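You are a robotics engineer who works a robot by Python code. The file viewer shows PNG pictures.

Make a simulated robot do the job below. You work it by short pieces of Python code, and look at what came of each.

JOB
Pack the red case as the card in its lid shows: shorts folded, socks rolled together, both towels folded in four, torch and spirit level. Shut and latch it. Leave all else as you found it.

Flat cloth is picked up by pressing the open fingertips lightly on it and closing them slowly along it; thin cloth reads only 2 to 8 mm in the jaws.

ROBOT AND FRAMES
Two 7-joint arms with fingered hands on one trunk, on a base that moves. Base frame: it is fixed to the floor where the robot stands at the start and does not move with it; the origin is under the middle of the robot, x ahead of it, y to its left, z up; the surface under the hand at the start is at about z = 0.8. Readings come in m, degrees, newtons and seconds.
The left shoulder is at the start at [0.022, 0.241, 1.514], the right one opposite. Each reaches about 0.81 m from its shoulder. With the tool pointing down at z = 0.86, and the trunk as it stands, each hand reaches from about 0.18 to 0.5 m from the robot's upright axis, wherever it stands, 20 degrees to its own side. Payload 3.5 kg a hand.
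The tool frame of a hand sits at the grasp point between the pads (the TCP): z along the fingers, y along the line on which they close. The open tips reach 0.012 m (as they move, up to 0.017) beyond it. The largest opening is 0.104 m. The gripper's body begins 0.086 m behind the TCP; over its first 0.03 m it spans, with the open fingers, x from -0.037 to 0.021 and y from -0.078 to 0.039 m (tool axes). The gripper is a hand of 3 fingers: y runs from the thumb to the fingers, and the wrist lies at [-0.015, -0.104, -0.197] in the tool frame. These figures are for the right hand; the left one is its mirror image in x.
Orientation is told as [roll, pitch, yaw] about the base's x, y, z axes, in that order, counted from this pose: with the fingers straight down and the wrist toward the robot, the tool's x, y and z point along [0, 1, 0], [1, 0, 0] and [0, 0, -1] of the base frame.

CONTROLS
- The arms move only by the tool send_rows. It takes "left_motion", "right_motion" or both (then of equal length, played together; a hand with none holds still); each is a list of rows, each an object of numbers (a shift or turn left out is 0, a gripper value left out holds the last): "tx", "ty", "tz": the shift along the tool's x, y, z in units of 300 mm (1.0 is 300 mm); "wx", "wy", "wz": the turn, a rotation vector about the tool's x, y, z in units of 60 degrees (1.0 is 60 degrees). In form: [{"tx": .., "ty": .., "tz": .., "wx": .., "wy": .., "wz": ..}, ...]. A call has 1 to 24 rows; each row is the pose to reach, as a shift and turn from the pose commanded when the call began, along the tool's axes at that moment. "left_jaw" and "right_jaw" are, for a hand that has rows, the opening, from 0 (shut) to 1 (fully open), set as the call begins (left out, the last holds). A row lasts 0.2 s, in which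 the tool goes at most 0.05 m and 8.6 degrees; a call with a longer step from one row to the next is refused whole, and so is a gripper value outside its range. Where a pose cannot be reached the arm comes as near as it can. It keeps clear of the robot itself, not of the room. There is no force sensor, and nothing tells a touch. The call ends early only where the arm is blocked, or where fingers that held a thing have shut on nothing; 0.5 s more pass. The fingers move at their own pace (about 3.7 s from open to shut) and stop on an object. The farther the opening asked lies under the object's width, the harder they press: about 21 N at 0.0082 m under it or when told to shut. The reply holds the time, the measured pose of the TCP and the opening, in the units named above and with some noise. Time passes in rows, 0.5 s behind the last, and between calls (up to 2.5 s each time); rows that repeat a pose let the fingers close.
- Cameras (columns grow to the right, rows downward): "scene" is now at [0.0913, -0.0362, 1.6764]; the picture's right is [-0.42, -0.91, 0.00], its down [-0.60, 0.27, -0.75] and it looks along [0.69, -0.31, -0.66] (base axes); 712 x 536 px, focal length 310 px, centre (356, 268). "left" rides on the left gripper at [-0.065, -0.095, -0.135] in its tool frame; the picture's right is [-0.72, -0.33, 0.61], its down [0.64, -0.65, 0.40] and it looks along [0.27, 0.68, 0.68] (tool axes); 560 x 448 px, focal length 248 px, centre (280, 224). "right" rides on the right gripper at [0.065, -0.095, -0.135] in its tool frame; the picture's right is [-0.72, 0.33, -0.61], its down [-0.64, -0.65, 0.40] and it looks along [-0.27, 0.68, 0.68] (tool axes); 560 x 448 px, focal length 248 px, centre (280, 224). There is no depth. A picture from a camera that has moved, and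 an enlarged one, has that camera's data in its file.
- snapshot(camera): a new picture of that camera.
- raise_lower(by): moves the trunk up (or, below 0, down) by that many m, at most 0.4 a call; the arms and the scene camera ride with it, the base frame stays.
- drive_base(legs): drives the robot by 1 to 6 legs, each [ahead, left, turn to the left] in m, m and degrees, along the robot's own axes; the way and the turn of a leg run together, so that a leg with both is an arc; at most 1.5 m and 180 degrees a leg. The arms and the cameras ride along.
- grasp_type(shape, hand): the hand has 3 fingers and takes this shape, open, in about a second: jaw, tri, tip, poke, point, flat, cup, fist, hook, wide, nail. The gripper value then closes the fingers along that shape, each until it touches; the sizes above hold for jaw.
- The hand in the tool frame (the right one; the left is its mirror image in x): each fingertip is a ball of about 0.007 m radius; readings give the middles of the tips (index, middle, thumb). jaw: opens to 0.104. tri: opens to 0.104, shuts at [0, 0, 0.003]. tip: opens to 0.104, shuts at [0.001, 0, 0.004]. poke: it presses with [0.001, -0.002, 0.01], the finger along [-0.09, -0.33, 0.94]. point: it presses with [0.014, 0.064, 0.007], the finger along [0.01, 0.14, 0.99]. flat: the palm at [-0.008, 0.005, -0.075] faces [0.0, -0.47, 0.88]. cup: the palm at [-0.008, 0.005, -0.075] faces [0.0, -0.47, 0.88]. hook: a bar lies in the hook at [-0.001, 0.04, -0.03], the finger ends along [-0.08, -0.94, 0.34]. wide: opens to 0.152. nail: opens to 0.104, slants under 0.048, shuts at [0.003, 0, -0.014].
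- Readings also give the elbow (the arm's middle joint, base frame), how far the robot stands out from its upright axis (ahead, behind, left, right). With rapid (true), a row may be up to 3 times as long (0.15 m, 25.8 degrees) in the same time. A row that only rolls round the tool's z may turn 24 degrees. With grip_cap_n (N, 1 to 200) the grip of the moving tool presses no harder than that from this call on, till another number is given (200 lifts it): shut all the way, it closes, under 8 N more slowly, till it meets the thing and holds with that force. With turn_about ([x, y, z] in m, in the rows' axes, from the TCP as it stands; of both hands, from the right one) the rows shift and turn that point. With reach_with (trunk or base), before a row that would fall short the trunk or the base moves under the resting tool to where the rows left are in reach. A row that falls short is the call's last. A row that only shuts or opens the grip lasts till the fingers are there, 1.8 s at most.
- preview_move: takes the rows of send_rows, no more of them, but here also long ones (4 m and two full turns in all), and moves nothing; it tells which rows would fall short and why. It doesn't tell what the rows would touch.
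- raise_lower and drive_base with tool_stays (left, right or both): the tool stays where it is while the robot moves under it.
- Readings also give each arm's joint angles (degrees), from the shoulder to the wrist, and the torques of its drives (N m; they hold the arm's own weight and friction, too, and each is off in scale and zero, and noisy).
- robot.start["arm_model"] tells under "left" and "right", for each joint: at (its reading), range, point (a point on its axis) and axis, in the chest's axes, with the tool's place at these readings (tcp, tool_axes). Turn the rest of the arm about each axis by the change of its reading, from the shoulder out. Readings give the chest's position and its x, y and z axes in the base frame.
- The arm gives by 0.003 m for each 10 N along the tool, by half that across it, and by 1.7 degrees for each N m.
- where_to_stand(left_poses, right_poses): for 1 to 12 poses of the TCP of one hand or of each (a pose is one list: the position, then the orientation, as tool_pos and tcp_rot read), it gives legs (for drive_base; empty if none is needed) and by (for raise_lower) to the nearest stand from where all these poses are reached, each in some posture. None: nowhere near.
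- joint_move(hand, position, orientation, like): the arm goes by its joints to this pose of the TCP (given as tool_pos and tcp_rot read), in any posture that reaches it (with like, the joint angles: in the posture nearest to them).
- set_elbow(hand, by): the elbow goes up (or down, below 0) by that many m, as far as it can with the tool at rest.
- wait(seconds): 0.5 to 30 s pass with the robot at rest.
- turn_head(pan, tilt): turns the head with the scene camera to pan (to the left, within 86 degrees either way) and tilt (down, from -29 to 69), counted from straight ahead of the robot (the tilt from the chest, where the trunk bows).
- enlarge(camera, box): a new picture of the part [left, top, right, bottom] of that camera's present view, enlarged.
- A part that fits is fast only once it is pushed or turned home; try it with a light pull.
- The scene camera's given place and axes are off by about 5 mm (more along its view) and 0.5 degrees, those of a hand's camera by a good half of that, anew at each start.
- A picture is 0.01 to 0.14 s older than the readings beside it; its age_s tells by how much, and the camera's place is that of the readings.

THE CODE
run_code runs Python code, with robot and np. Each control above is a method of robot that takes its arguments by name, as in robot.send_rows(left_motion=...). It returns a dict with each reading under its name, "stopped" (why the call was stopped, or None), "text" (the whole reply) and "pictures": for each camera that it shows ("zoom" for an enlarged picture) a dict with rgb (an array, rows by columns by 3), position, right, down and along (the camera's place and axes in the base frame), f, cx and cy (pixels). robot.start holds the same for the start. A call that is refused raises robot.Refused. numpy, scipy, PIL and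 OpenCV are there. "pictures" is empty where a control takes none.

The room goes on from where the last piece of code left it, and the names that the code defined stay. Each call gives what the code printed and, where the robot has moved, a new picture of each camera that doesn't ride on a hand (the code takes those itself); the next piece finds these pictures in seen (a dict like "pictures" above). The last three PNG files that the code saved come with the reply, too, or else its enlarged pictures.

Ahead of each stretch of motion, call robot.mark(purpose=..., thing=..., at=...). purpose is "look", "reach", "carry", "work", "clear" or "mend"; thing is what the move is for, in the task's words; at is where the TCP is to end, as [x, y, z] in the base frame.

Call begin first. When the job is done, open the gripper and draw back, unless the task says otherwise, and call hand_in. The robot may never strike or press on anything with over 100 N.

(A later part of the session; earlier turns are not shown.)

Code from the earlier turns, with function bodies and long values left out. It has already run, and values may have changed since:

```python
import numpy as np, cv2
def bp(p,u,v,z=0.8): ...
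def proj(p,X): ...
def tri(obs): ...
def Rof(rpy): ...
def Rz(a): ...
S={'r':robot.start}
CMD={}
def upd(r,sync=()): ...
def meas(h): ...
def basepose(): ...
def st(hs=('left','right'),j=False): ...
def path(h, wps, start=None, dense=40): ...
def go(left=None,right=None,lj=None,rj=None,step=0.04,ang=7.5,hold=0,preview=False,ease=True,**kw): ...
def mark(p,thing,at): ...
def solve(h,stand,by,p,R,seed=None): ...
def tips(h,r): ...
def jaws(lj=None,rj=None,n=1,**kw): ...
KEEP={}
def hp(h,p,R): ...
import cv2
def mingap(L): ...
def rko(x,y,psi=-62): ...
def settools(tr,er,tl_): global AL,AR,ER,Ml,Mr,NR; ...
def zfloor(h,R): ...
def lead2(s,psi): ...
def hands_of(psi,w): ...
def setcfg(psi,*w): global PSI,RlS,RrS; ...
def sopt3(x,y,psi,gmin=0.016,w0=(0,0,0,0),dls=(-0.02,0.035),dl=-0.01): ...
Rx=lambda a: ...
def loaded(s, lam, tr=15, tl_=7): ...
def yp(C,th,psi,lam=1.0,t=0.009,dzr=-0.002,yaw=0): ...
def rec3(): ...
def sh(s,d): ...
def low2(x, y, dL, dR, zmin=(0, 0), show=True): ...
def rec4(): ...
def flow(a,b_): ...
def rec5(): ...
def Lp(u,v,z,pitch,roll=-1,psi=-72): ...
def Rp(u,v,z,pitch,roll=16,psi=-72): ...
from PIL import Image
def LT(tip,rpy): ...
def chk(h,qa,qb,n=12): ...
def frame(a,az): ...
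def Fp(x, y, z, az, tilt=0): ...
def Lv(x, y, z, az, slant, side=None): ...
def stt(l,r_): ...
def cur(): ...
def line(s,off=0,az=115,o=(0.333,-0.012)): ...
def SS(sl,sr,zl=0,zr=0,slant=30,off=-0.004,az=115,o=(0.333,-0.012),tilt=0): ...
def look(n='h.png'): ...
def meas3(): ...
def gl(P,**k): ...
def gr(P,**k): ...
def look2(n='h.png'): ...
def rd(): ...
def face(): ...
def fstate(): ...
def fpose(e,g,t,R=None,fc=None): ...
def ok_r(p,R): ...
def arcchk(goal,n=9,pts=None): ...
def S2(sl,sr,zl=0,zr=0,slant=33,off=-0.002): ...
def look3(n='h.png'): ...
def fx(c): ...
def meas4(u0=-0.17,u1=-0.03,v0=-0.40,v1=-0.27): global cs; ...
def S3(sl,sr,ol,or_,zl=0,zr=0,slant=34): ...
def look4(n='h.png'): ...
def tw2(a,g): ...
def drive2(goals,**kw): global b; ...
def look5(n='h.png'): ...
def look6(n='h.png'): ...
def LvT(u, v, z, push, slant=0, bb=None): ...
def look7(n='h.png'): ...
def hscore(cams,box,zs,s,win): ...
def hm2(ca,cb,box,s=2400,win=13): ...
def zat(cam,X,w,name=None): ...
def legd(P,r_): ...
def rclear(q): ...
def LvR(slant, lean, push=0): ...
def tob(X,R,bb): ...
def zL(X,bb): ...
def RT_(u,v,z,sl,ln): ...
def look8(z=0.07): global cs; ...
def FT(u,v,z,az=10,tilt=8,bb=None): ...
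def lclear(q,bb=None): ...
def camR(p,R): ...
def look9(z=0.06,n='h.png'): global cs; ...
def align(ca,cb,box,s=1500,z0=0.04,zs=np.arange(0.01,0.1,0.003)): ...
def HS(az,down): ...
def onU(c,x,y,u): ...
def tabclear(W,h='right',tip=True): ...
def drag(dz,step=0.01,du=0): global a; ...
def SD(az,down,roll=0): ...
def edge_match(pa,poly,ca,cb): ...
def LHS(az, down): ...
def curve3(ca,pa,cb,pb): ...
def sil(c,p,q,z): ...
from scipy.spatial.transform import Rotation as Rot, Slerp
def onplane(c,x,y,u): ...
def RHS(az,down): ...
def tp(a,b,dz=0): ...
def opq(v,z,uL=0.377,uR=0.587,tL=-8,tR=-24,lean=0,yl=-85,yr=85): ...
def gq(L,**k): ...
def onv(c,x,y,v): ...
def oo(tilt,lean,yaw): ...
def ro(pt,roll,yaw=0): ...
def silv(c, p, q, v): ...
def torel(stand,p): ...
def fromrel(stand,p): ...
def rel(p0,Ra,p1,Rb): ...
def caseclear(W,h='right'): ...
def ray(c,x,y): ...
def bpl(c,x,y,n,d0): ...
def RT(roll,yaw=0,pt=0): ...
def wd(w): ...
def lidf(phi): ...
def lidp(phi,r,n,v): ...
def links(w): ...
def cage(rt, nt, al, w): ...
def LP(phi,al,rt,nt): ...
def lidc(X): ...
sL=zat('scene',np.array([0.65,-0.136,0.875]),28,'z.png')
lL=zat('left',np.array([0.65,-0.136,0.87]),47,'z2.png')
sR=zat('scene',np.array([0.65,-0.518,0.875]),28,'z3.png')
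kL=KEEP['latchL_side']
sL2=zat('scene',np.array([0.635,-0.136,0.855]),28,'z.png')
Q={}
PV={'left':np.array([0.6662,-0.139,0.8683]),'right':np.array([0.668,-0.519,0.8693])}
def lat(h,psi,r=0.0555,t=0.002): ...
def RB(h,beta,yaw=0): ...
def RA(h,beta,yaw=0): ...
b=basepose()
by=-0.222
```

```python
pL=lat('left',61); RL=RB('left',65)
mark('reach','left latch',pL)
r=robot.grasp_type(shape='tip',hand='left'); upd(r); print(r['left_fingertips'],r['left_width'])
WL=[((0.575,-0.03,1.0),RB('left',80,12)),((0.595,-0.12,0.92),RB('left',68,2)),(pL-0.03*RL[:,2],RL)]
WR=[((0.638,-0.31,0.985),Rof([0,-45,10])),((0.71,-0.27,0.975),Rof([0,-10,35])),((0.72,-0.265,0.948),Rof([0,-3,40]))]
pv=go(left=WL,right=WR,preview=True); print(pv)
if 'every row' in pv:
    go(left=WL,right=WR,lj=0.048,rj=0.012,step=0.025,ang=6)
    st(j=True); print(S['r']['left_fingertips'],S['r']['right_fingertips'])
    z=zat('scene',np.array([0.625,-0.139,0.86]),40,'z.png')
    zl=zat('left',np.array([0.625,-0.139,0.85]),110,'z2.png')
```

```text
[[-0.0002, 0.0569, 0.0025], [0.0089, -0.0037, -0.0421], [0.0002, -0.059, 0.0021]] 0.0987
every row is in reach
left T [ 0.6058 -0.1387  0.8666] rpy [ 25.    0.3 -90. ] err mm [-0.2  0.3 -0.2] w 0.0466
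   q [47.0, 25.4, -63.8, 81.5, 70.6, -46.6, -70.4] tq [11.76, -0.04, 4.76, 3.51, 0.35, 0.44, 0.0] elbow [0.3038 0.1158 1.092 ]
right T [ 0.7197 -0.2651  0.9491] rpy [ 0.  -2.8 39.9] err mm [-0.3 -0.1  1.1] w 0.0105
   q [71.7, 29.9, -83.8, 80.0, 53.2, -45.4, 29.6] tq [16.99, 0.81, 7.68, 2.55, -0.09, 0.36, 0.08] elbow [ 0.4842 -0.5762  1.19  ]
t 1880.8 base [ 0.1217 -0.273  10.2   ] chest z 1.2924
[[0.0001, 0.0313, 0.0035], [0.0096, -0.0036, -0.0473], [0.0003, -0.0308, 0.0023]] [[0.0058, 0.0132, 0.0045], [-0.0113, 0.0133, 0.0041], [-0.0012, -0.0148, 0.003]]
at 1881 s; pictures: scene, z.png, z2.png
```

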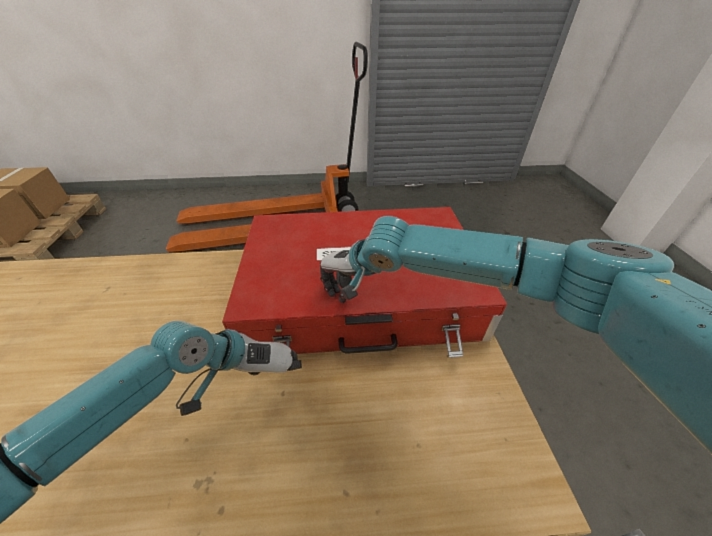

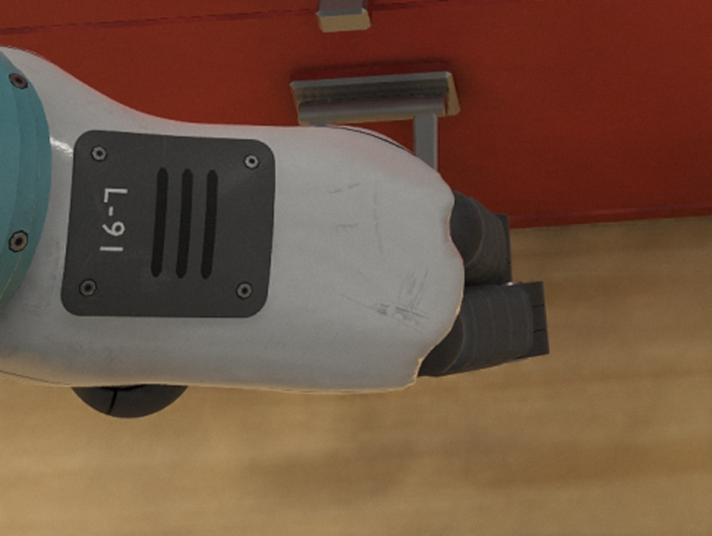

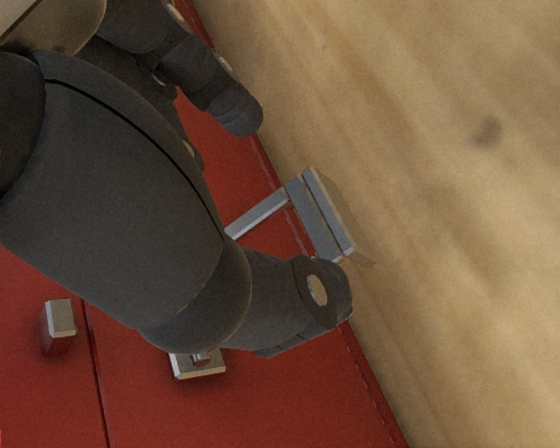

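```python
print(proj(zl,Q['lip top L']),proj(zl,Q['lip top R']),proj(zl,Q['lip tip L']))
for n,q,o in [('lip top L',(354,251),[(lL,457,270),(kL,453,186)]),('lip top R',(313,168),[(lL,444,187),(kL,368,125)]),('lip tip L',(375,264),[(lL,459,301),(kL,441,246)])]:
    X,e=tri([(zl,*q)]+o); print(n,X,np.round(e,1).tolist())
```

```text
[356.3475 237.6446] [311.8742 156.5622] [381.0199 248.6491]
lip top L [ 0.6123 -0.1217  0.8398] [[-0.9, -4.7], [-3.8, 4.1], [3.8, -1.7]]
lip top R [ 0.6124 -0.1532  0.8391] [[-2.5, -4.6], [-2.7, 3.9], [3.7, 0.3]]
lip tip L [ 0.62   -0.1216  0.8258] [[0.8, -4.6], [-5.4, 5.6], [2.7, -4.3]]
at 1881 s; pictures: none, as the robot has not moved
```

```python
zr=zat('right',np.array([0.63,-0.139,0.86]),70,'z3.png')
for n,L in [('lip top L',[(zl,354,251),(lL,457,270),(sL2,286,439)]),('lip top R',[(zl,313,168),(lL,444,187),(sL2,475,426)]),('lip tip L',[(zl,375,264),(lL,459,301)]),('bar joint R',[(zl,285,186),(lL,406,190),(sL2,473,363)]),('lug top R',[(zl,45,302),(lL,164,145),(sL,384,77)])]:
    X,e=tri(L); print(n,X,np.round(e,1).tolist(),'| 2 hand views',tri(L[:2])[0])
p,R=meas('left'); print('tips proj',[np.round(proj(zl,x)) for x in tips('left',S['r'])])
```

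```text
lip top L [ 0.6131 -0.1227  0.8389] [[-1.5, -6.1], [-5.3, 3.8], [-5.1, 6.1]] | 2 hand views [ 0.6085 -0.118   0.8447]
lip top R [ 0.6135 -0.1543  0.8379] [[-2.6, -4.6], [-4.5, 4.7], [-3.0, 7.7]] | 2 hand views [ 0.6091 -0.1491  0.8432]
lip tip L [ 0.6148 -0.117   0.8329] [[-0.8, -0.3], [0.6, 0.7]] | 2 hand views [ 0.6148 -0.117   0.8329]
bar joint R [ 0.6226 -0.154   0.8437] [[-1.1, -4.0], [-3.3, 3.2], [-2.7, 3.9]] | 2 hand views [ 0.6192 -0.1501  0.8477]
lug top R [ 0.6622 -0.1435  0.9131] [[1.6, -6.1], [-4.2, 2.0], [-5.7, 1.8]] | 2 hand views [ 0.659  -0.1403  0.9152]
tips proj [array([235., 111.]), array([118., 164.]), array([312., 285.])]
at 1881 s; pictures: z3.png
```

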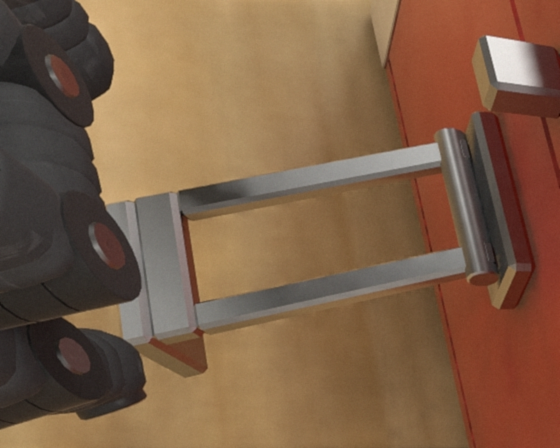

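```python
res={}
for n,L in [('bar joint R',[(zr,197,330),(zl,285,186),(lL,406,190),(sL2,473,363)]),('bar joint L',[(zr,180,192),(lL,417,272),(sL2,286,376)]),('lug top R',[(zr,490,82),(zl,45,302),(lL,164,145),(sL,384,77)]),('pivot R',[(zr,483,280),(sL,497,211),(lL,243,192)])]:
    X,e=tri(L); res[n]=X; print(n,X,np.round(e,1).tolist())
print('model bar joint',lat('left',61,0.0495,-0.0025))
```

```text
bar joint R [ 0.6232 -0.1538  0.8438] [[-9.3, 4.7], [-1.7, -2.4], [-4.9, 4.4], [-3.8, 0.9]]
bar joint L [ 0.6228 -0.123   0.8447] [[-12.6, 4.5], [-6.1, 2.3], [-2.3, -1.4]]
lug top R [ 0.6618 -0.143   0.9137] [[-1.2, 5.2], [0.0, -5.1], [-4.4, 1.6], [-9.5, 1.7]]
pivot R [ 0.6653 -0.1568  0.8695] [[-9.5, 3.5], [-0.5, 0.9], [-6.1, 1.5]]
model bar joint [ 0.6217 -0.139   0.8465]
at 1881 s; pictures: none, as the robot has not moved
```

```python
PV['left']=np.array([0.666,-0.1385,0.8685])
def LT(h,psi,beta,r=0.0555,t=0.002):
    R=RB(h,beta); return (lat(h,psi,r,t)-0.003*R[:,2],R)
go(left=[LT('left',60.5,65)],lj=0.042,step=0.008)
jaws(lj=0.0,n=5,grip_cap_n=9)
st(('left',)); print(S['r']['left_fingertips']); print(tips('left',S['r']))
zr=zat('right',np.array([0.625,-0.139,0.855]),70,'z3.png')
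zl=zat('left',np.array([0.622,-0.139,0.845]),110,'z2.png')
```

```text
left T [ 0.618  -0.1384  0.8423] rpy [ 24.9   0.1 -89.9] err mm [0.6 0.1 0.2] w 0.0292
t 1884.4 base [ 0.1217 -0.273  10.2   ] chest z 1.2923
[[-0.0008, 0.0199, 0.0035], [0.008, -0.0029, -0.0558], [-0.0003, -0.0218, 0.003]]
[[ 0.6188 -0.1583  0.8388]
 [ 0.6017 -0.1356  0.8963]
 [ 0.6189 -0.1166  0.8395]]
at 1884 s; pictures: scene, z3.png, z2.png
```

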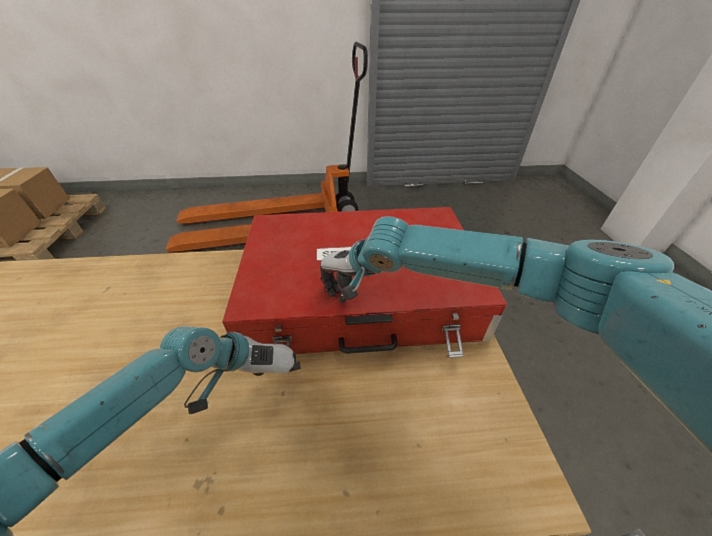

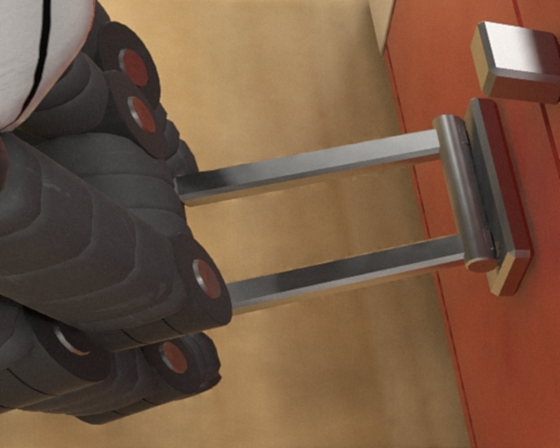

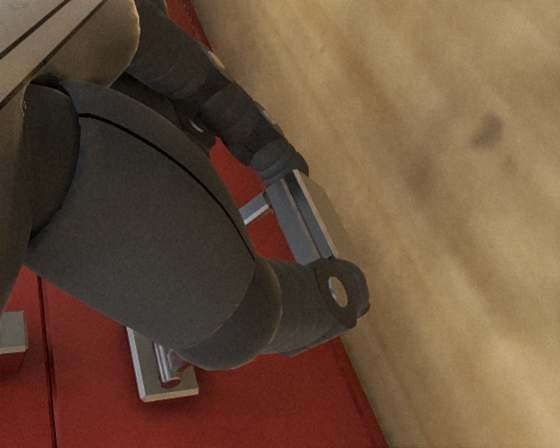

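```python
mark('work','left latch',lat('left',180))
ps=np.linspace(60.5,160,9)[1:]
WL=[LT('left',p_,65-30*(p_-60.5)/99.5) for p_ in ps]
WR=[((0.72,-0.265,zz),Rof([0,-3,40])) for zz in np.linspace(0.948,0.9405,9)[1:]]
go(left=WL,right=WR,step=0.009,ang=4)
st(j=True); print(S['r']['left_fingertips'],S['r']['right_fingertips'])
zr=zat('right',np.array([0.655,-0.139,0.905]),70,'z3.png')
zl=zat('left',np.array([0.655,-0.139,0.905]),110,'z2.png')
```

```text
left T [ 0.642  -0.1387  0.9223] rpy [ 55.1   0.1 -89.9] err mm [-0.7 -0.2  0.6] w 0.0283
   q [39.9, 30.3, -61.6, 93.1, 47.3, -25.0, -69.5] tq [10.31, -0.55, 4.79, 5.07, 0.14, 1.18, 0.01] elbow [0.2688 0.1343 1.079 ]
right T [ 0.7199 -0.2646  0.9483] rpy [ 0.  -2.9 39.9] err mm [-0.1  0.4  7.8] w 0.0124
   q [71.4, 29.6, -83.7, 79.3, 53.3, -45.1, 29.3] tq [9.83, 0.68, 1.71, 0.47, 0.15, -0.05, -0.08] elbow [ 0.4836 -0.574   1.189 ]
t 1887.2 base [ 0.1217 -0.273  10.2   ] chest z 1.2933
[[0.0, 0.0196, 0.0018], [0.008, -0.003, -0.0576], [-0.0012, -0.0217, 0.0032]] [[0.0058, 0.0132, 0.0045], [-0.0113, 0.0133, 0.0041], [0.0, -0.0142, 0.0034]]
at 1887 s; pictures: scene, z3.png, z2.png
```

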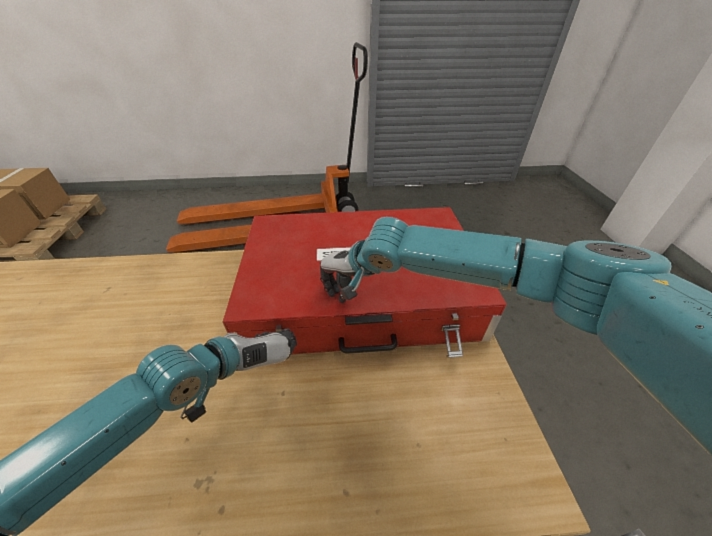

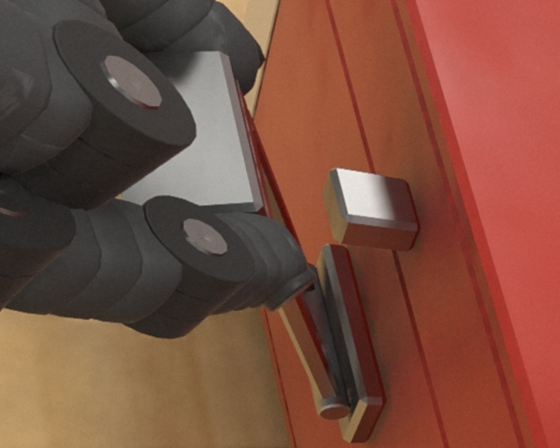

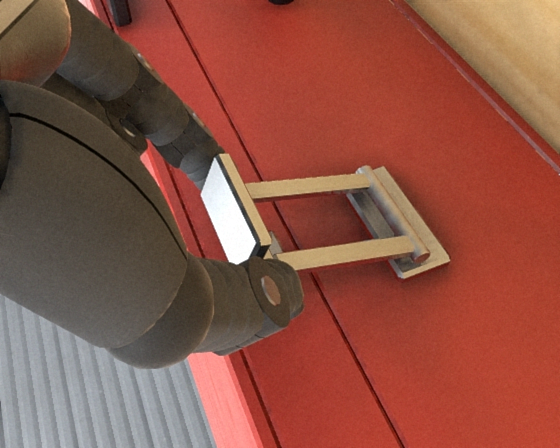

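```python
def latang(h,X):
    d=X-PV[h]; return round(float(np.hypot(d[0],d[2])),4),round(float(np.degrees(np.arctan2(-d[0],-d[2]))%360),1)
X=bpl(zr,260,209,[0,1,0],-0.154); print('lip top inner R',X,latang('left',X))
X=bpl(zr,228,54,[0,1,0],-0.123); print('lip top inner L',X,latang('left',X))
X=bpl(zl,217,158,[0,1,0],-0.154); print('lip tip top R',X,latang('left',X))
X=bpl(zl,260,248,[0,1,0],-0.123); print('lip tip top L',X,latang('left',X))
print([latang('left',x) for x in tips('left',S['r'])])
print('pivot',bpl(zl,421,257,[0,1,0],-0.1205),bpl(zr,333,411,[0,1,0],-0.1565))
print('lug',bpl(zr,345,222,[0,1,0],-0.1445),bpl(zr,414,224,[0,1,0],-0.1445))
```

```text
lip top inner R [ 0.6467 -0.154   0.9264] (0.061, 161.6)
lip top inner L [ 0.6469 -0.123   0.9265] (0.0611, 161.8)
lip tip top R [ 0.6335 -0.154   0.9188] (0.0599, 147.2)
lip tip top L [ 0.6349 -0.123   0.9185] (0.0589, 148.2)
[(0.0573, 156.9), (0.1147, 144.5), (0.0556, 156.6)]
pivot [ 0.6681 -0.1205  0.8674] [ 0.6664 -0.1565  0.8714]
lug [ 0.6621 -0.1445  0.9151] [ 0.6726 -0.1445  0.9171]
at 1887 s; pictures: none, as the robot has not moved
```

```python
go(left=[LT('left',170,32),LT('left',180,30),LT('left',182,30)],lj=0.0,step=0.004,ang=2,hold=1,grip_cap_n=18)
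st(j=True); print(S['r']['left_fingertips']); print([latang('left',x) for x in tips('left',S['r'])])
zr=zat('right',np.array([0.66,-0.139,0.91]),70,'z3.png')
zl=zat('left',np.array([0.66,-0.139,0.905]),110,'z2.png')
```

```text
left T [ 0.6556 -0.139   0.9209] rpy [ 59.4   0.  -90.3] err mm [-7.7 -0.5 -4.6] w 0.0229
   q [41.0, 29.4, -63.7, 89.2, 48.3, -18.7, -72.9] tq [18.43, -1.87, 10.16, 5.45, -0.77, 3.29, -0.37] elbow [0.2741 0.1301 1.08  ]
right T [ 0.7198 -0.2653  0.9482] rpy [ 0.  -2.9 39.9] err mm [-0.2 -0.3  7.7] w 0.0126
   q [71.4, 29.6, -83.7, 79.3, 53.3, -45.0, 29.2] tq [9.85, -0.9, 2.26, 1.24, 0.17, 0.05, 0.01] elbow [ 0.4834 -0.575   1.189 ]
t 1889.0 base [ 0.1216 -0.273  10.2   ] chest z 1.2932
[[-0.0018, 0.0134, 0.0033], [0.008, -0.003, -0.0576], [-0.003, -0.016, 0.0022]]
[(0.0499, 170.2), (0.1047, 147.8), (0.0497, 168.5)]
at 1889 s; pictures: scene, z3.png, z2.png
```

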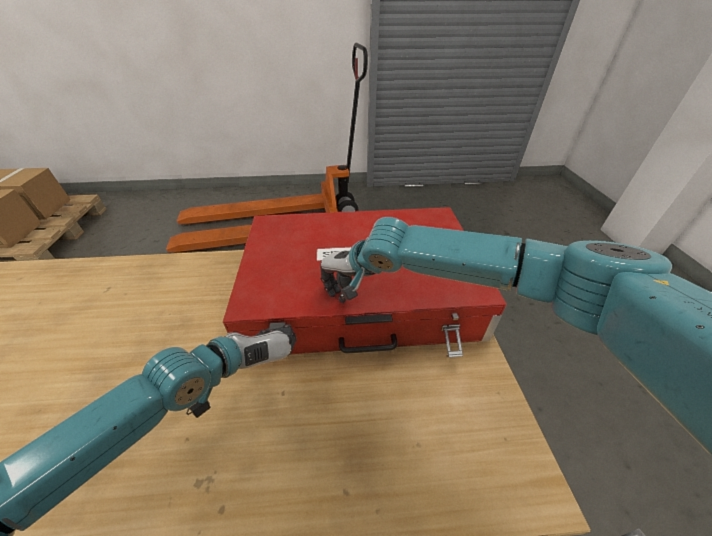

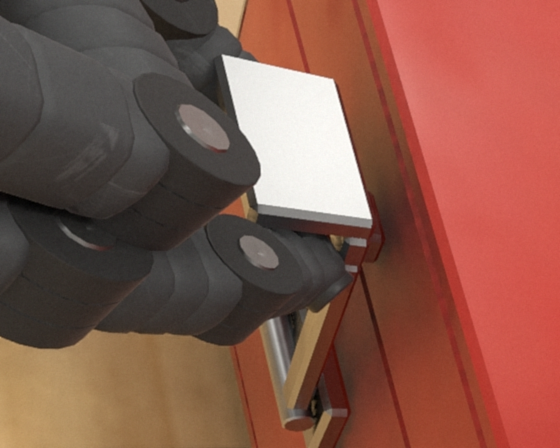

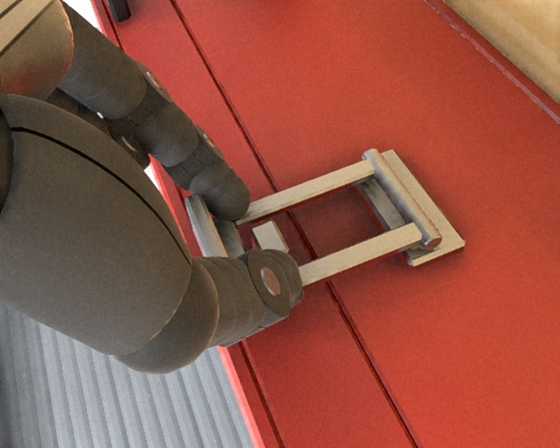

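```python
X=bpl(zr,371,222,[0,1,0],-0.154); print('lip top inner R',X,latang('left',X))
X=bpl(zr,334,80,[0,1,0],-0.123); print('lip top inner L',X,latang('left',X))
X=bpl(zr,258,208,[0,1,0],-0.154); print('lip tip top R',X,latang('left',X))
print('pivot',bpl(zl,432,243,[0,1,0],-0.1205),bpl(zr,297,423,[0,1,0],-0.1565))
zc=zat('scene',np.array([0.68,-0.33,0.89]),175,'z.png')
print(bp(zc,634,231,0.937),bp(z,0,0,0.9) if False else '')
```

```text
lip top inner R [ 0.6663 -0.154   0.9311] (0.0626, 180.2)
lip top inner L [ 0.6666 -0.123   0.9306] (0.0621, 180.5)
lip tip top R [ 0.6505 -0.154   0.9303] (0.0637, 166.0)
pivot [ 0.6682 -0.1205  0.8676] [ 0.6664 -0.1565  0.8715]
[ 0.673  -0.6235  0.937 ]
at 1889 s; pictures: z.png
```

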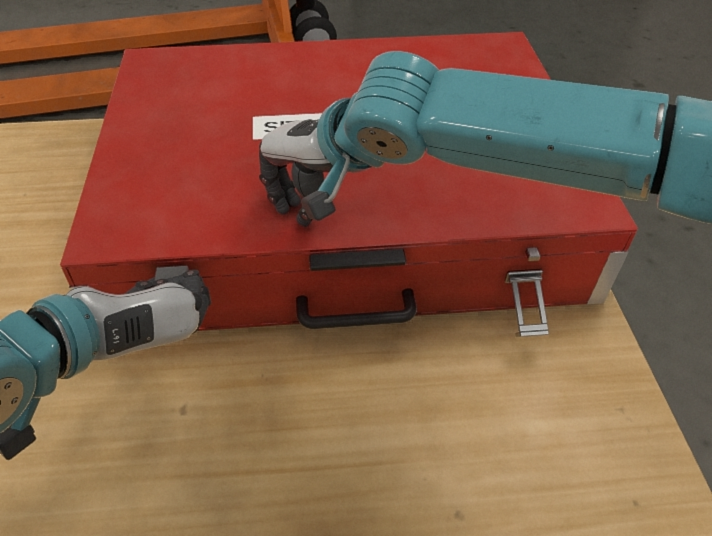

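```python
mark('clear','left latch',(0.60,-0.139,0.945))
p,R=meas('left'); R=CMD['left'][1]
go(left=[(p+[-0.001,0,-0.001],R)],lj=0.022,step=0.005)
go(left=[(p+[-0.004,0,-0.001],R)],lj=0.046,step=0.001,hold=1)
print(S['r']['left_width'])
go(left=[(p+[-0.045,0,0.02],R)],step=0.015)
st()
zr=zat('right',np.array([0.66,-0.139,0.905]),70,'z3.png')
zl=zat('left',np.array([0.66,-0.139,0.905]),90,'z2.png')
```

```text
0.0468
left T [ 0.6109 -0.1389  0.9412] rpy [ 60.2   0.  -89.9] err mm [0.3 0.2 0.3] w 0.0468
right T [ 0.72   -0.2651  0.9485] rpy [ 0.1 -2.9 39.9] err mm [-0.  -0.1  8. ] w 0.0113
t 1893.9 base [ 0.1217 -0.273  10.2   ] chest z 1.2932
at 1894 s; pictures: scene, z3.png, z2.png
```

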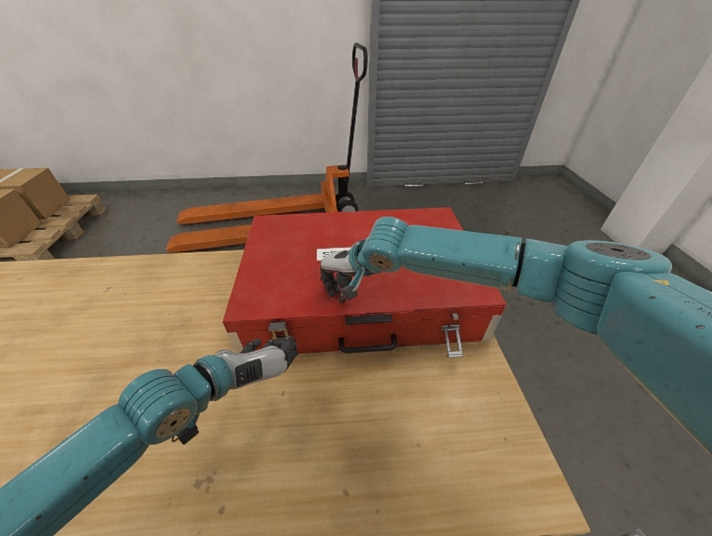

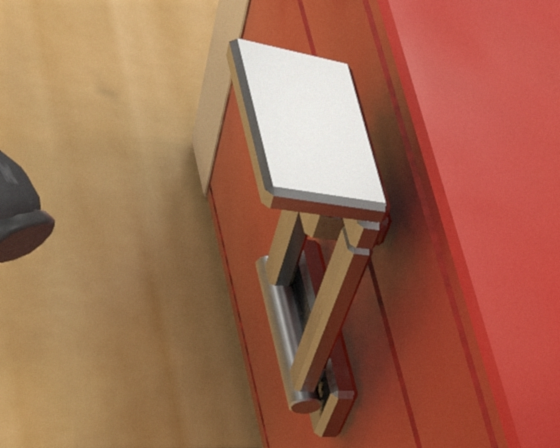

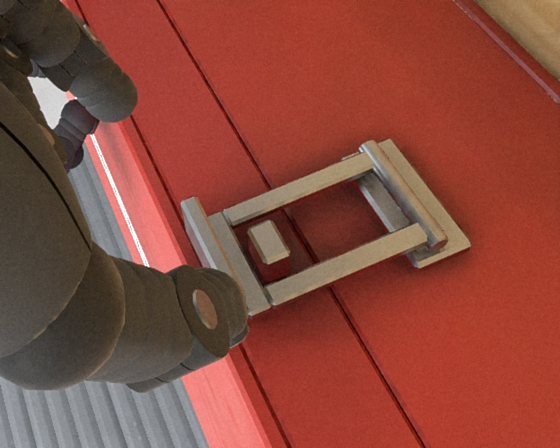

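```python
X=bpl(zr,385,204,[0,1,0],-0.154); print('lip top inner R',X,latang('left',X))
X2=bpl(zr,305,407,[0,1,0],-0.1565); print('pivot',X2)
X3=bpl(zr,362,252,[0,1,0],-0.154); print('bar top centre',X3,np.degrees(np.arctan2(X3[0]-X2[0],X3[2]-X2[2])))
# vertical reference: base plate's right front edge
a_=bpl(zr,342,393,[0,1,0],-0.158); b_=bpl(zr,325,433,[0,1,0],-0.158); print(a_,b_,np.degrees(np.arctan2(a_[0]-b_[0],a_[2]-b_[2])))
Y=bpl(zl,436,246,[0,1,0],-0.1205); Y2=bpl(zl,274,303,[0,1,0],-0.123); Y3=bpl(zl,426,242,[0,1,0],-0.123); print(Y,Y2,Y3,np.degrees(np.arctan2(Y2[0]-Y3[0],Y2[2]-Y3[2])))
print('lug front',bpl(zl,275,260,[0,1,0],-0.1328))
```

```text
lip top inner R [ 0.6674 -0.154   0.9316] (0.0631, 181.2)
pivot [ 0.6667 -0.1565  0.8708]
bar top centre [ 0.6669 -0.154   0.9186] 0.14291666205530043
[ 0.6715 -0.158   0.879 ] [ 0.6717 -0.158   0.8629] -0.7149184161654066
[ 0.6688 -0.1205  0.8675] [ 0.6675 -0.123   0.9156] [ 0.6699 -0.123   0.8688] -2.894947358485051
lug front [ 0.6648 -0.1328  0.9101]
at 1894 s; pictures: none, as the robot has not moved
```

```python
PV['right']=np.array([0.668,-0.519,0.869])
pR,RR=LT('right',60,65)
mark('reach','right latch',pR)
WR=[((0.715,-0.29,0.985),Rof([0,-3,45])),((0.64,-0.44,1.0),RB('right',78,-18)),((0.595,-0.515,0.935),RB('right',68,-3)),(pR-0.05*RR[:,2],RR)]
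WL=[((0.605,-0.145,0.965),RB('left',33)),((0.63,-0.21,0.99),RB('left',42)),((0.685,-0.33,0.98),RB('left',49)),((0.702,-0.385,0.952),RB('left',50))]
mn=9
for (p1_,R1),(p2_,R2) in zip(path('left',WL,dense=10),path('right',WR,dense=10)):
    A_,ra=hp('left',p1_,R1); B_,rb=hp('right',p2_,R2); mn=min(mn,(np.linalg.norm(A_[:,None]-B_[None],axis=2)-ra[:,None]-rb[None]).min())
print('hand-hand',mn)
pv=go(left=WL,right=WR,preview=True); print(pv)
if 'every row' in pv and mn>0.02:
    go(left=WL,right=WR,lj=0.035,rj=0.06,step=0.025,ang=6)
    r=robot.grasp_type(shape='tip',hand='right'); upd(r)
    st(j=True); print(S['r']['left_fingertips'],S['r']['right_fingertips'])
    zl=zat('left',np.array([0.635,-0.519,0.86]),55,'z2.png')
    zr=zat('right',np.array([0.63,-0.519,0.85]),100,'z3.png')
```

```text
hand-hand 0.07569548029771435
every row is in reach
left T [ 0.7028 -0.3848  0.9518] rpy [ 40.2   0.2 -89.8] err mm [ 0.8  0.2 -0.2] w 0.0328
   q [62.3, -16.9, -72.0, 44.1, 52.5, -33.4, -58.0] tq [12.45, -4.69, 3.27, 3.54, 0.12, 0.69, 0.02] elbow [ 0.383  -0.0936  1.152 ]
right T [ 0.5987 -0.5195  0.8873] rpy [-25.1  -0.1  90.1] err mm [ 0.2 -0.5 -0.3] w 0.1004
   q [55.2, 75.2, -87.9, 102.6, 108.8, -19.8, -87.3] tq [8.95, 7.63, 6.7, 1.84, 0.24, 0.24, 0.02] elbow [ 0.3414 -0.7631  1.227 ]
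t 1899.4 base [ 0.1217 -0.273  10.2   ] chest z 1.2931
[[0.0007, 0.0248, 0.0039], [0.0088, -0.0037, -0.0466], [-0.0007, -0.0252, 0.0022]] [[0.0008, 0.0582, 0.0037], [-0.0101, -0.0036, -0.0428], [-0.0001, -0.0598, 0.0022]]
at 1899 s; pictures: scene, z2.png, z3.png
```

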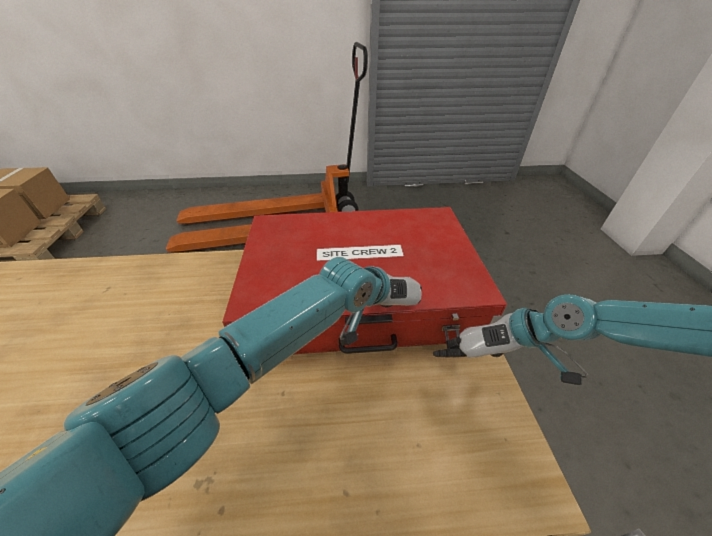

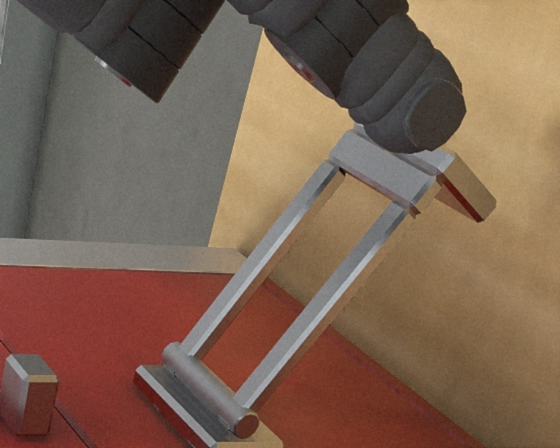

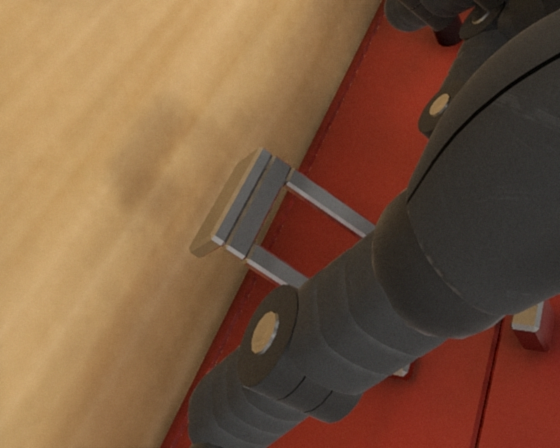

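```python
XL,e=tri([(zl,409,205),(zr,293,168),(sR,286,499)]); print('bar joint L',XL,np.round(e,1).tolist())
XR,e=tri([(zl,331,158),(zr,243,258),(sR,462,488)]); print('bar joint R',XR,np.round(e,1).tolist())
XP,e=tri([(zl,246,427),(sR,227,214)]); print('pivot L',XP,np.round(e,1).tolist())
print('model',lat('right',59,0.0495,-0.0025))
```

```text
bar joint L [ 0.6246 -0.5022  0.8471] [[-7.4, 0.9], [-4.5, -2.1], [-5.2, -2.7]]
bar joint R [ 0.625  -0.5334  0.8458] [[-6.9, -0.5], [-4.3, -0.2], [-7.8, -0.7]]
pivot L [ 0.6697 -0.5019  0.8668] [[-0.6, 0.6], [0.1, 1.0]]
model [ 0.6243 -0.519   0.8456]
at 1899 s; pictures: none, as the robot has not moved
```

```python
PV['right']=np.array([0.6685,-0.518,0.8695])
go(right=[LT('right',59.5,65)],left=[((0.702,-0.385,0.944),RB('left',50))],rj=0.044,step=0.006,hold=2)
jaws(rj=0.0,n=5,grip_cap_n=9)
st(); print(S['r']['right_fingertips']); print([latang('right',x) for x in tips('right',S['r'])])
zr=zat('right',np.array([0.622,-0.519,0.845]),110,'z3.png')
ok=S['r']['right_width']>0.024
if ok:
    mark('work','right latch',lat('right',180))
    ps=np.linspace(59.5,160,9)[1:]
    WR=[LT('right',p_,65-30*(p_-59.5)/100.5) for p_ in ps]
    WL=[((0.702,-0.385,zz),RB('left',50)) for zz in np.linspace(0.944,0.9385,9)[1:]]
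    go(left=WL,right=WR,step=0.009,ang=4)
    st(j=True); print(S['r']['left_fingertips'],S['r']['right_fingertips'])
    zl=zat('left',np.array([0.655,-0.519,0.905]),50,'z2.png')
    zr=zat('right',np.array([0.655,-0.519,0.905]),110,'z.png')
```

```text
left T [ 0.702  -0.3851  0.9466] rpy [ 40.1  -0.2 -90. ] err mm [ 0.  -0.1  2.6] w 0.0332
right T [ 0.6205 -0.5179  0.8423] rpy [-25.1  -0.1  90.1] err mm [ 0.   0.1 -0. ] w 0.0294
t 1904.9 base [ 0.1217 -0.273  10.2   ] chest z 1.2927
[[0.0003, 0.0203, 0.0029], [-0.0091, -0.0036, -0.0578], [0.0003, -0.0223, 0.0034]]
[(0.0558, 57.6), (0.0705, 114.3), (0.0558, 57.0)]
left T [ 0.7019 -0.3866  0.9459] rpy [ 40.4  -0.4 -90. ] err mm [-0.1 -1.6  7.4] w 0.0336
   q [66.4, -16.6, -82.9, 42.3, 61.4, -27.7, -54.7] tq [6.8, -2.55, 0.87, -0.03, 0.36, -0.77, 0.1] elbow [ 0.3906 -0.0911  1.165 ]
right T [ 0.6446 -0.5182  0.9231] rpy [-55.1  -0.2  90.2] err mm [-0.6 -0.2  0.4] w 0.0288
   q [45.8, 76.6, -84.7, 106.2, 91.5, 9.7, -91.5] tq [8.22, 9.51, 6.65, 1.66, 0.01, 0.71, 0.04] elbow [ 0.327  -0.7683  1.22  ]
t 1908.3 base [ 0.1217 -0.273  10.2   ] chest z 1.2928
[[-0.0005, 0.0207, 0.0031], [0.0086, -0.0042, -0.0483], [0.0004, -0.0259, 0.0016]] [[-0.0008, 0.0213, 0.0038], [-0.0088, -0.0021, -0.0595], [-0.0003, -0.0216, 0.0028]]
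at 1908 s; pictures: scene, z3.png, z2.png, z.png
```

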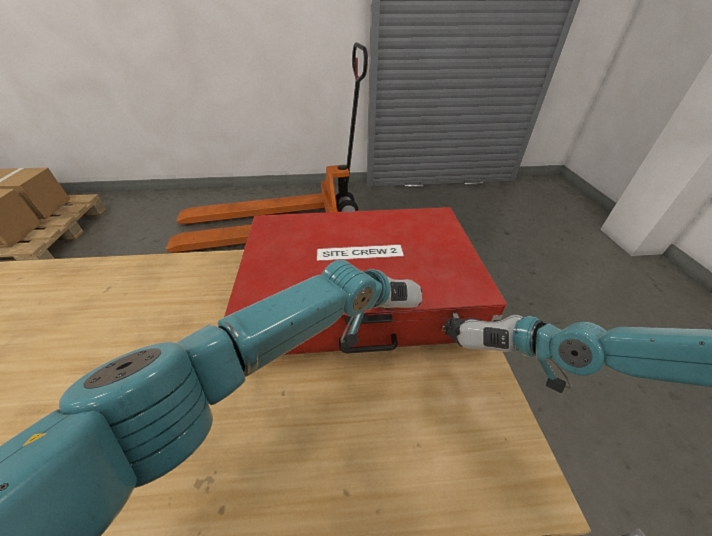

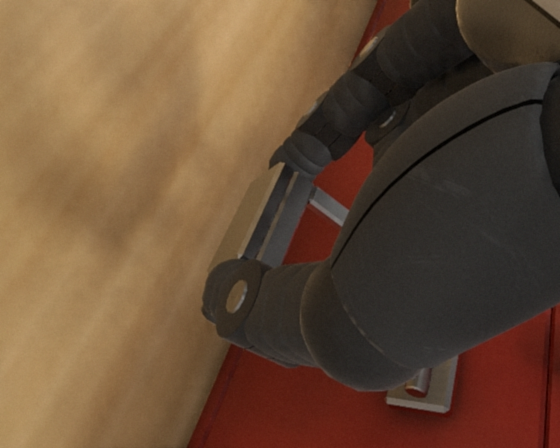

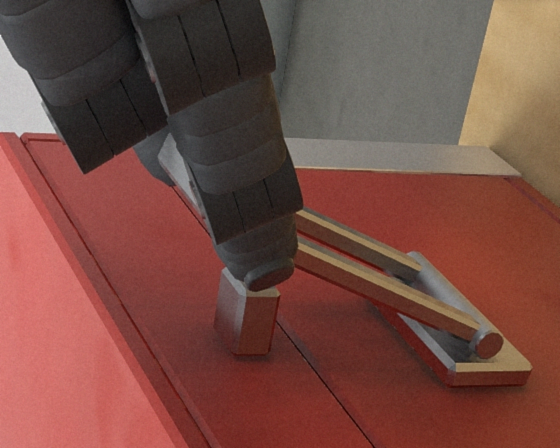

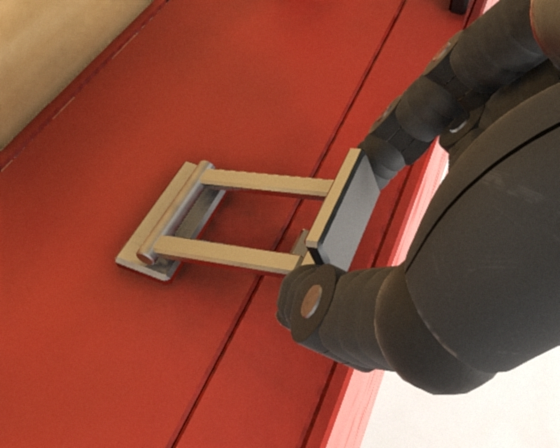

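```python
go(right=[LT('right',170,32),LT('right',180,30),LT('right',181,30)],rj=0.0,step=0.004,ang=2,hold=1,grip_cap_n=18)
st(j=True); print(S['r']['right_fingertips']); print([latang('right',x) for x in tips('right',S['r'])])
zl=zat('left',np.array([0.66,-0.519,0.905]),50,'z2.png')
zr=zat('right',np.array([0.66,-0.519,0.905]),110,'z.png')
```

```text
left T [ 0.7018 -0.3864  0.9459] rpy [ 40.4  -0.4 -90. ] err mm [-0.2 -1.4  7.4] w 0.0336
   q [66.4, -16.6, -82.9, 42.2, 61.5, -27.6, -54.8] tq [6.81, -2.68, 0.81, 0.35, 0.34, -0.89, 0.17] elbow [ 0.3904 -0.0921  1.165 ]
right T [ 0.6619 -0.5179  0.9265] rpy [-59.8   0.1  90.2] err mm [-2.9  0.1 -0. ] w 0.0267
   q [45.6, 74.5, -84.5, 103.2, 86.6, 13.2, -89.8] tq [10.57, 11.14, 8.89, 0.56, 0.09, 1.05, -0.11] elbow [ 0.3321 -0.7632  1.212 ]
t 1909.9 base [ 0.1216 -0.273  10.2   ] chest z 1.2928
[[0.0003, 0.0205, 0.0044], [-0.0088, -0.0021, -0.0595], [-0.0003, -0.0216, 0.0028]]
[(0.0546, 176.9), (0.1087, 150.5), (0.056, 176.0)]
at 1910 s; pictures: scene, z2.png, z.png
```

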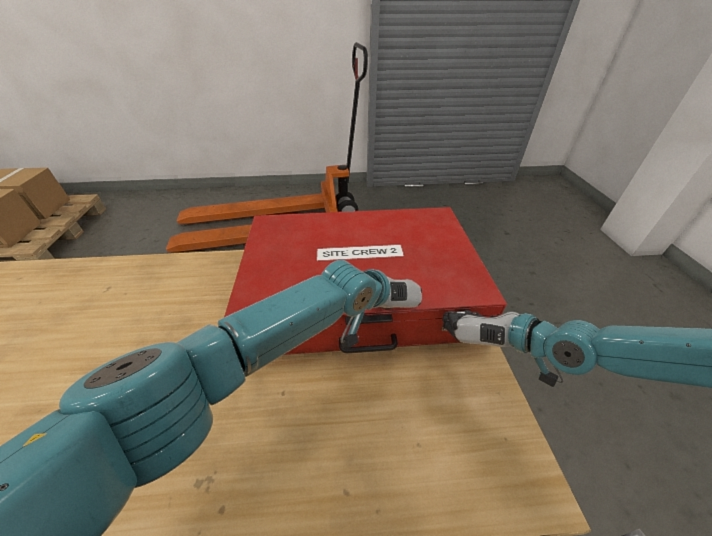

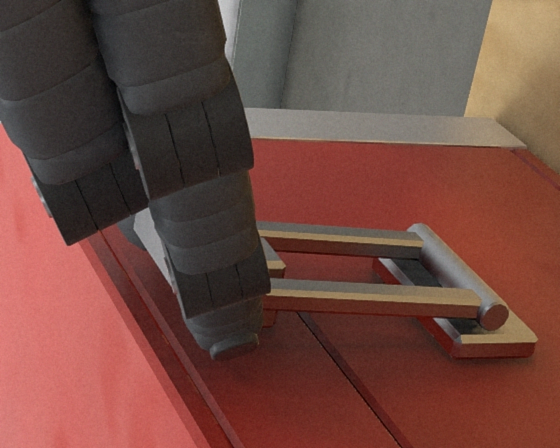

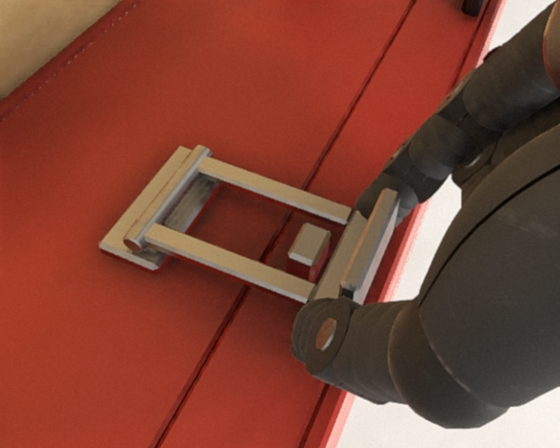

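```python
def tilt(c,a,b,v):
    A_=bpl(c,*a,[0,1,0],v); B_=bpl(c,*b,[0,1,0],v); return np.round(A_,4),np.round(B_,4),round(float(np.degrees(np.arctan2(A_[0]-B_[0],A_[2]-B_[2]))),1)
print('bar (left cam)',tilt(zl,(272,295),(478,305),-0.5025))
print('plate edge',tilt(zl,(455,343),(534,342),-0.4985))
print('bar (right cam)',tilt(zr,(306,291),(146,236),-0.5335))
print('plate edge',tilt(zr,(158,266),(100,247),-0.5375))
print('lug front',bpl(zl,284,268,[0,1,0],-0.5125),bpl(zr,300,262,[0,1,0],-0.5235))
```

```text
bar (left cam) (array([ 0.6652, -0.5025,  0.9125]), array([ 0.6671, -0.5025,  0.8707]), -2.6)
plate edge (array([ 0.6727, -0.4985,  0.8759]), array([ 0.6727, -0.4985,  0.8589]), 0.0)
bar (right cam) (array([ 0.6599, -0.5335,  0.9184]), array([ 0.6655, -0.5335,  0.8743]), -7.3)
plate edge (array([ 0.67  , -0.5375,  0.8799]), array([ 0.673 , -0.5375,  0.8626]), -9.8)
lug front [ 0.6648 -0.5125  0.9066] [ 0.6656 -0.5235  0.9127]
at 1910 s; pictures: none, as the robot has not moved
```

```python
go(right=[LT('right',183.5,30)],step=0.003,hold=1)
st(('right',),j=True); print([latang('right',x) for x in tips('right',S['r'])])
zl=zat('left',np.array([0.66,-0.519,0.905]),50,'z2.png')
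p,_=meas('right'); R=CMD['right'][1]
go(right=[(np.array([p[0]-0.0018,-0.518,0.9265]),R)],step=0.003,hold=1)
st(('right',),j=True); print([latang('right',x) for x in tips('right',S['r'])])
zl2=zat('left',np.array([0.66,-0.519,0.905]),50,'z3.png')
```

```text
right T [ 0.6635 -0.5178  0.926 ] rpy [-59.8   0.2  90.3] err mm [-3.8  0.2 -0.5] w 0.0269
   q [45.7, 74.2, -84.5, 102.7, 85.9, 13.0, -89.0] tq [11.41, 10.04, 9.55, -0.49, 0.19, 1.06, -0.16] elbow [ 0.3332 -0.7624  1.212 ]
t 1910.4 base [ 0.1216 -0.273  10.2   ] chest z 1.2928
[(0.054, 178.4), (0.1075, 151.1), (0.0555, 177.6)]
right T [ 0.661  -0.5179  0.9267] rpy [-59.9   0.1  90.2] err mm [-0.7  0.1  0.2] w 0.0267
   q [45.2, 74.7, -84.2, 103.5, 87.3, 13.3, -90.7] tq [10.02, 10.24, 8.2, 0.97, -0.01, 0.94, -0.02] elbow [ 0.3319 -0.7642  1.213 ]
t 1911.3 base [ 0.1217 -0.273  10.2   ] chest z 1.2928
[(0.0548, 175.9), (0.1092, 150.0), (0.0563, 175.1)]
at 1911 s; pictures: scene, z2.png, z3.png
```

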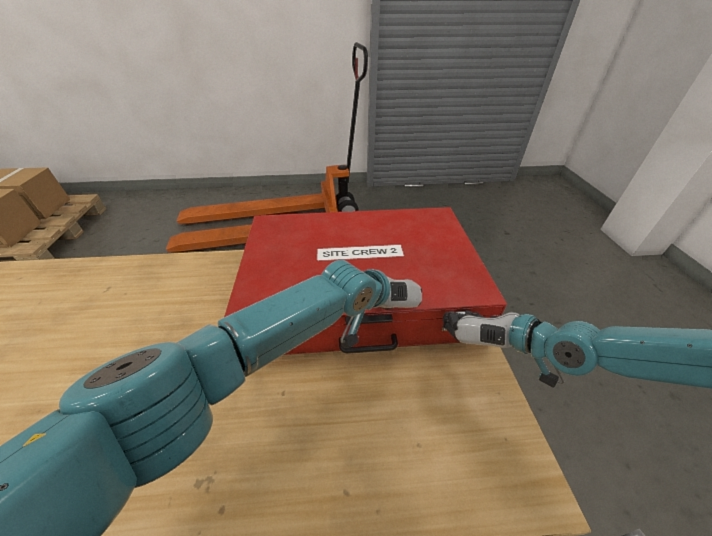

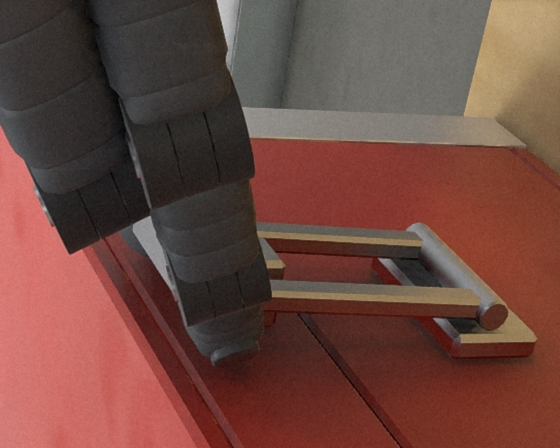

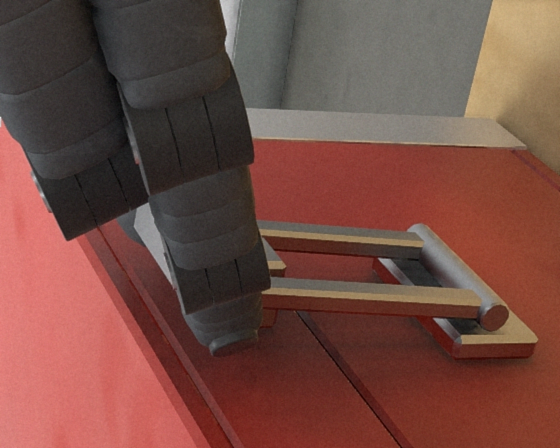

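```python
def fitbar(c,x0,x1,y0,y1,v):
    im=cv2.GaussianBlur(c['rgb'].astype(np.float32),(0,0),1.2); g=im.sum(2)
    xs=np.arange(x0,x1,4); ys=[]
    for x in xs:
        d=np.diff(g[y0:y1,x-2:x+3].mean(1)); k=int(np.argmin(d)); a_,b_,c_=d[k-1:k+2]; ys.append(y0+k+1+0.5*(a_-c_)/(a_-2*b_+c_))
    pf=np.polyfit(xs,ys,1); return tilt(c,(x0,np.polyval(pf,x0)),(x1,np.polyval(pf,x1)),v),np.std(ys-np.polyval(pf,xs))
print('pushed',fitbar(zl,290,460,285,312,-0.5025))
print('eased',fitbar(zl2,290,460,283,312,-0.5025))
print('corner strip edge',fitbar(zl2,270,500,125,160,-0.60))
Image.fromarray(zl2['rgb'][240:370,240:550]).resize((1240,520),Image.BICUBIC).save('z.png')
```

```text
pushed ((array([ 0.6658, -0.5025,  0.9089]), array([ 0.6671, -0.5025,  0.8744]), -2.3), np.float64(0.07610505726432072))
eased ((array([ 0.6652, -0.5025,  0.9092]), array([ 0.667 , -0.5025,  0.8746]), -3.0), np.float64(0.08619458353573059))
corner strip edge ((array([ 0.6725, -0.6   ,  0.8763]), array([ 0.672 , -0.6   ,  0.8142]), 0.5), np.float64(0.13863238612259748))
at 1911 s; pictures: z.png
```

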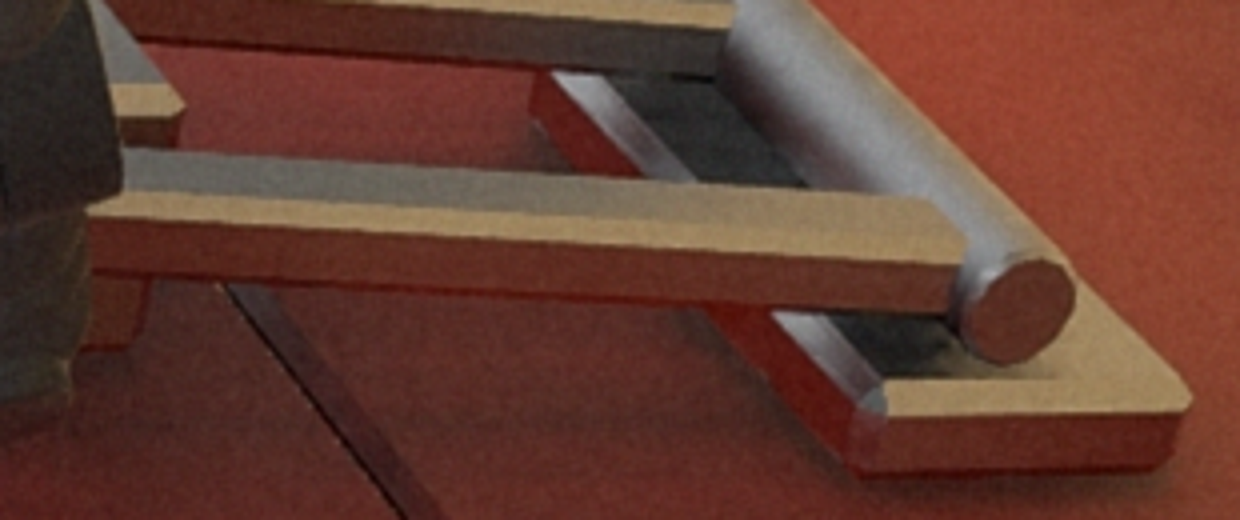

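```python
p,R=CMD['right']
go(right=[(p+[0.0005,0,0],R)],rj=0.044,hold=3)
go(right=[(p+[-0.03,0,0.008],R)],step=0.01)
st(('right',))
zl=zat('left',np.array([0.66,-0.519,0.905]),50,'z2.png')
zr=zat('right',np.array([0.66,-0.519,0.905]),100,'z.png')
print(fitbar(zl,290,460,285,314,-0.5025))
```

```text
right T [ 0.6309 -0.5188  0.9349] rpy [-59.9   0.2  90.1] err mm [-0.8 -0.8  0.4] w 0.0441
t 1914.5 base [ 0.1217 -0.273  10.2   ] chest z 1.2928
((array([ 0.6651, -0.5025,  0.9092]), array([ 0.667 , -0.5025,  0.8746]), -3.2), np.float64(0.0821190881055474))
at 1914 s; pictures: scene, z2.png, z.png
```

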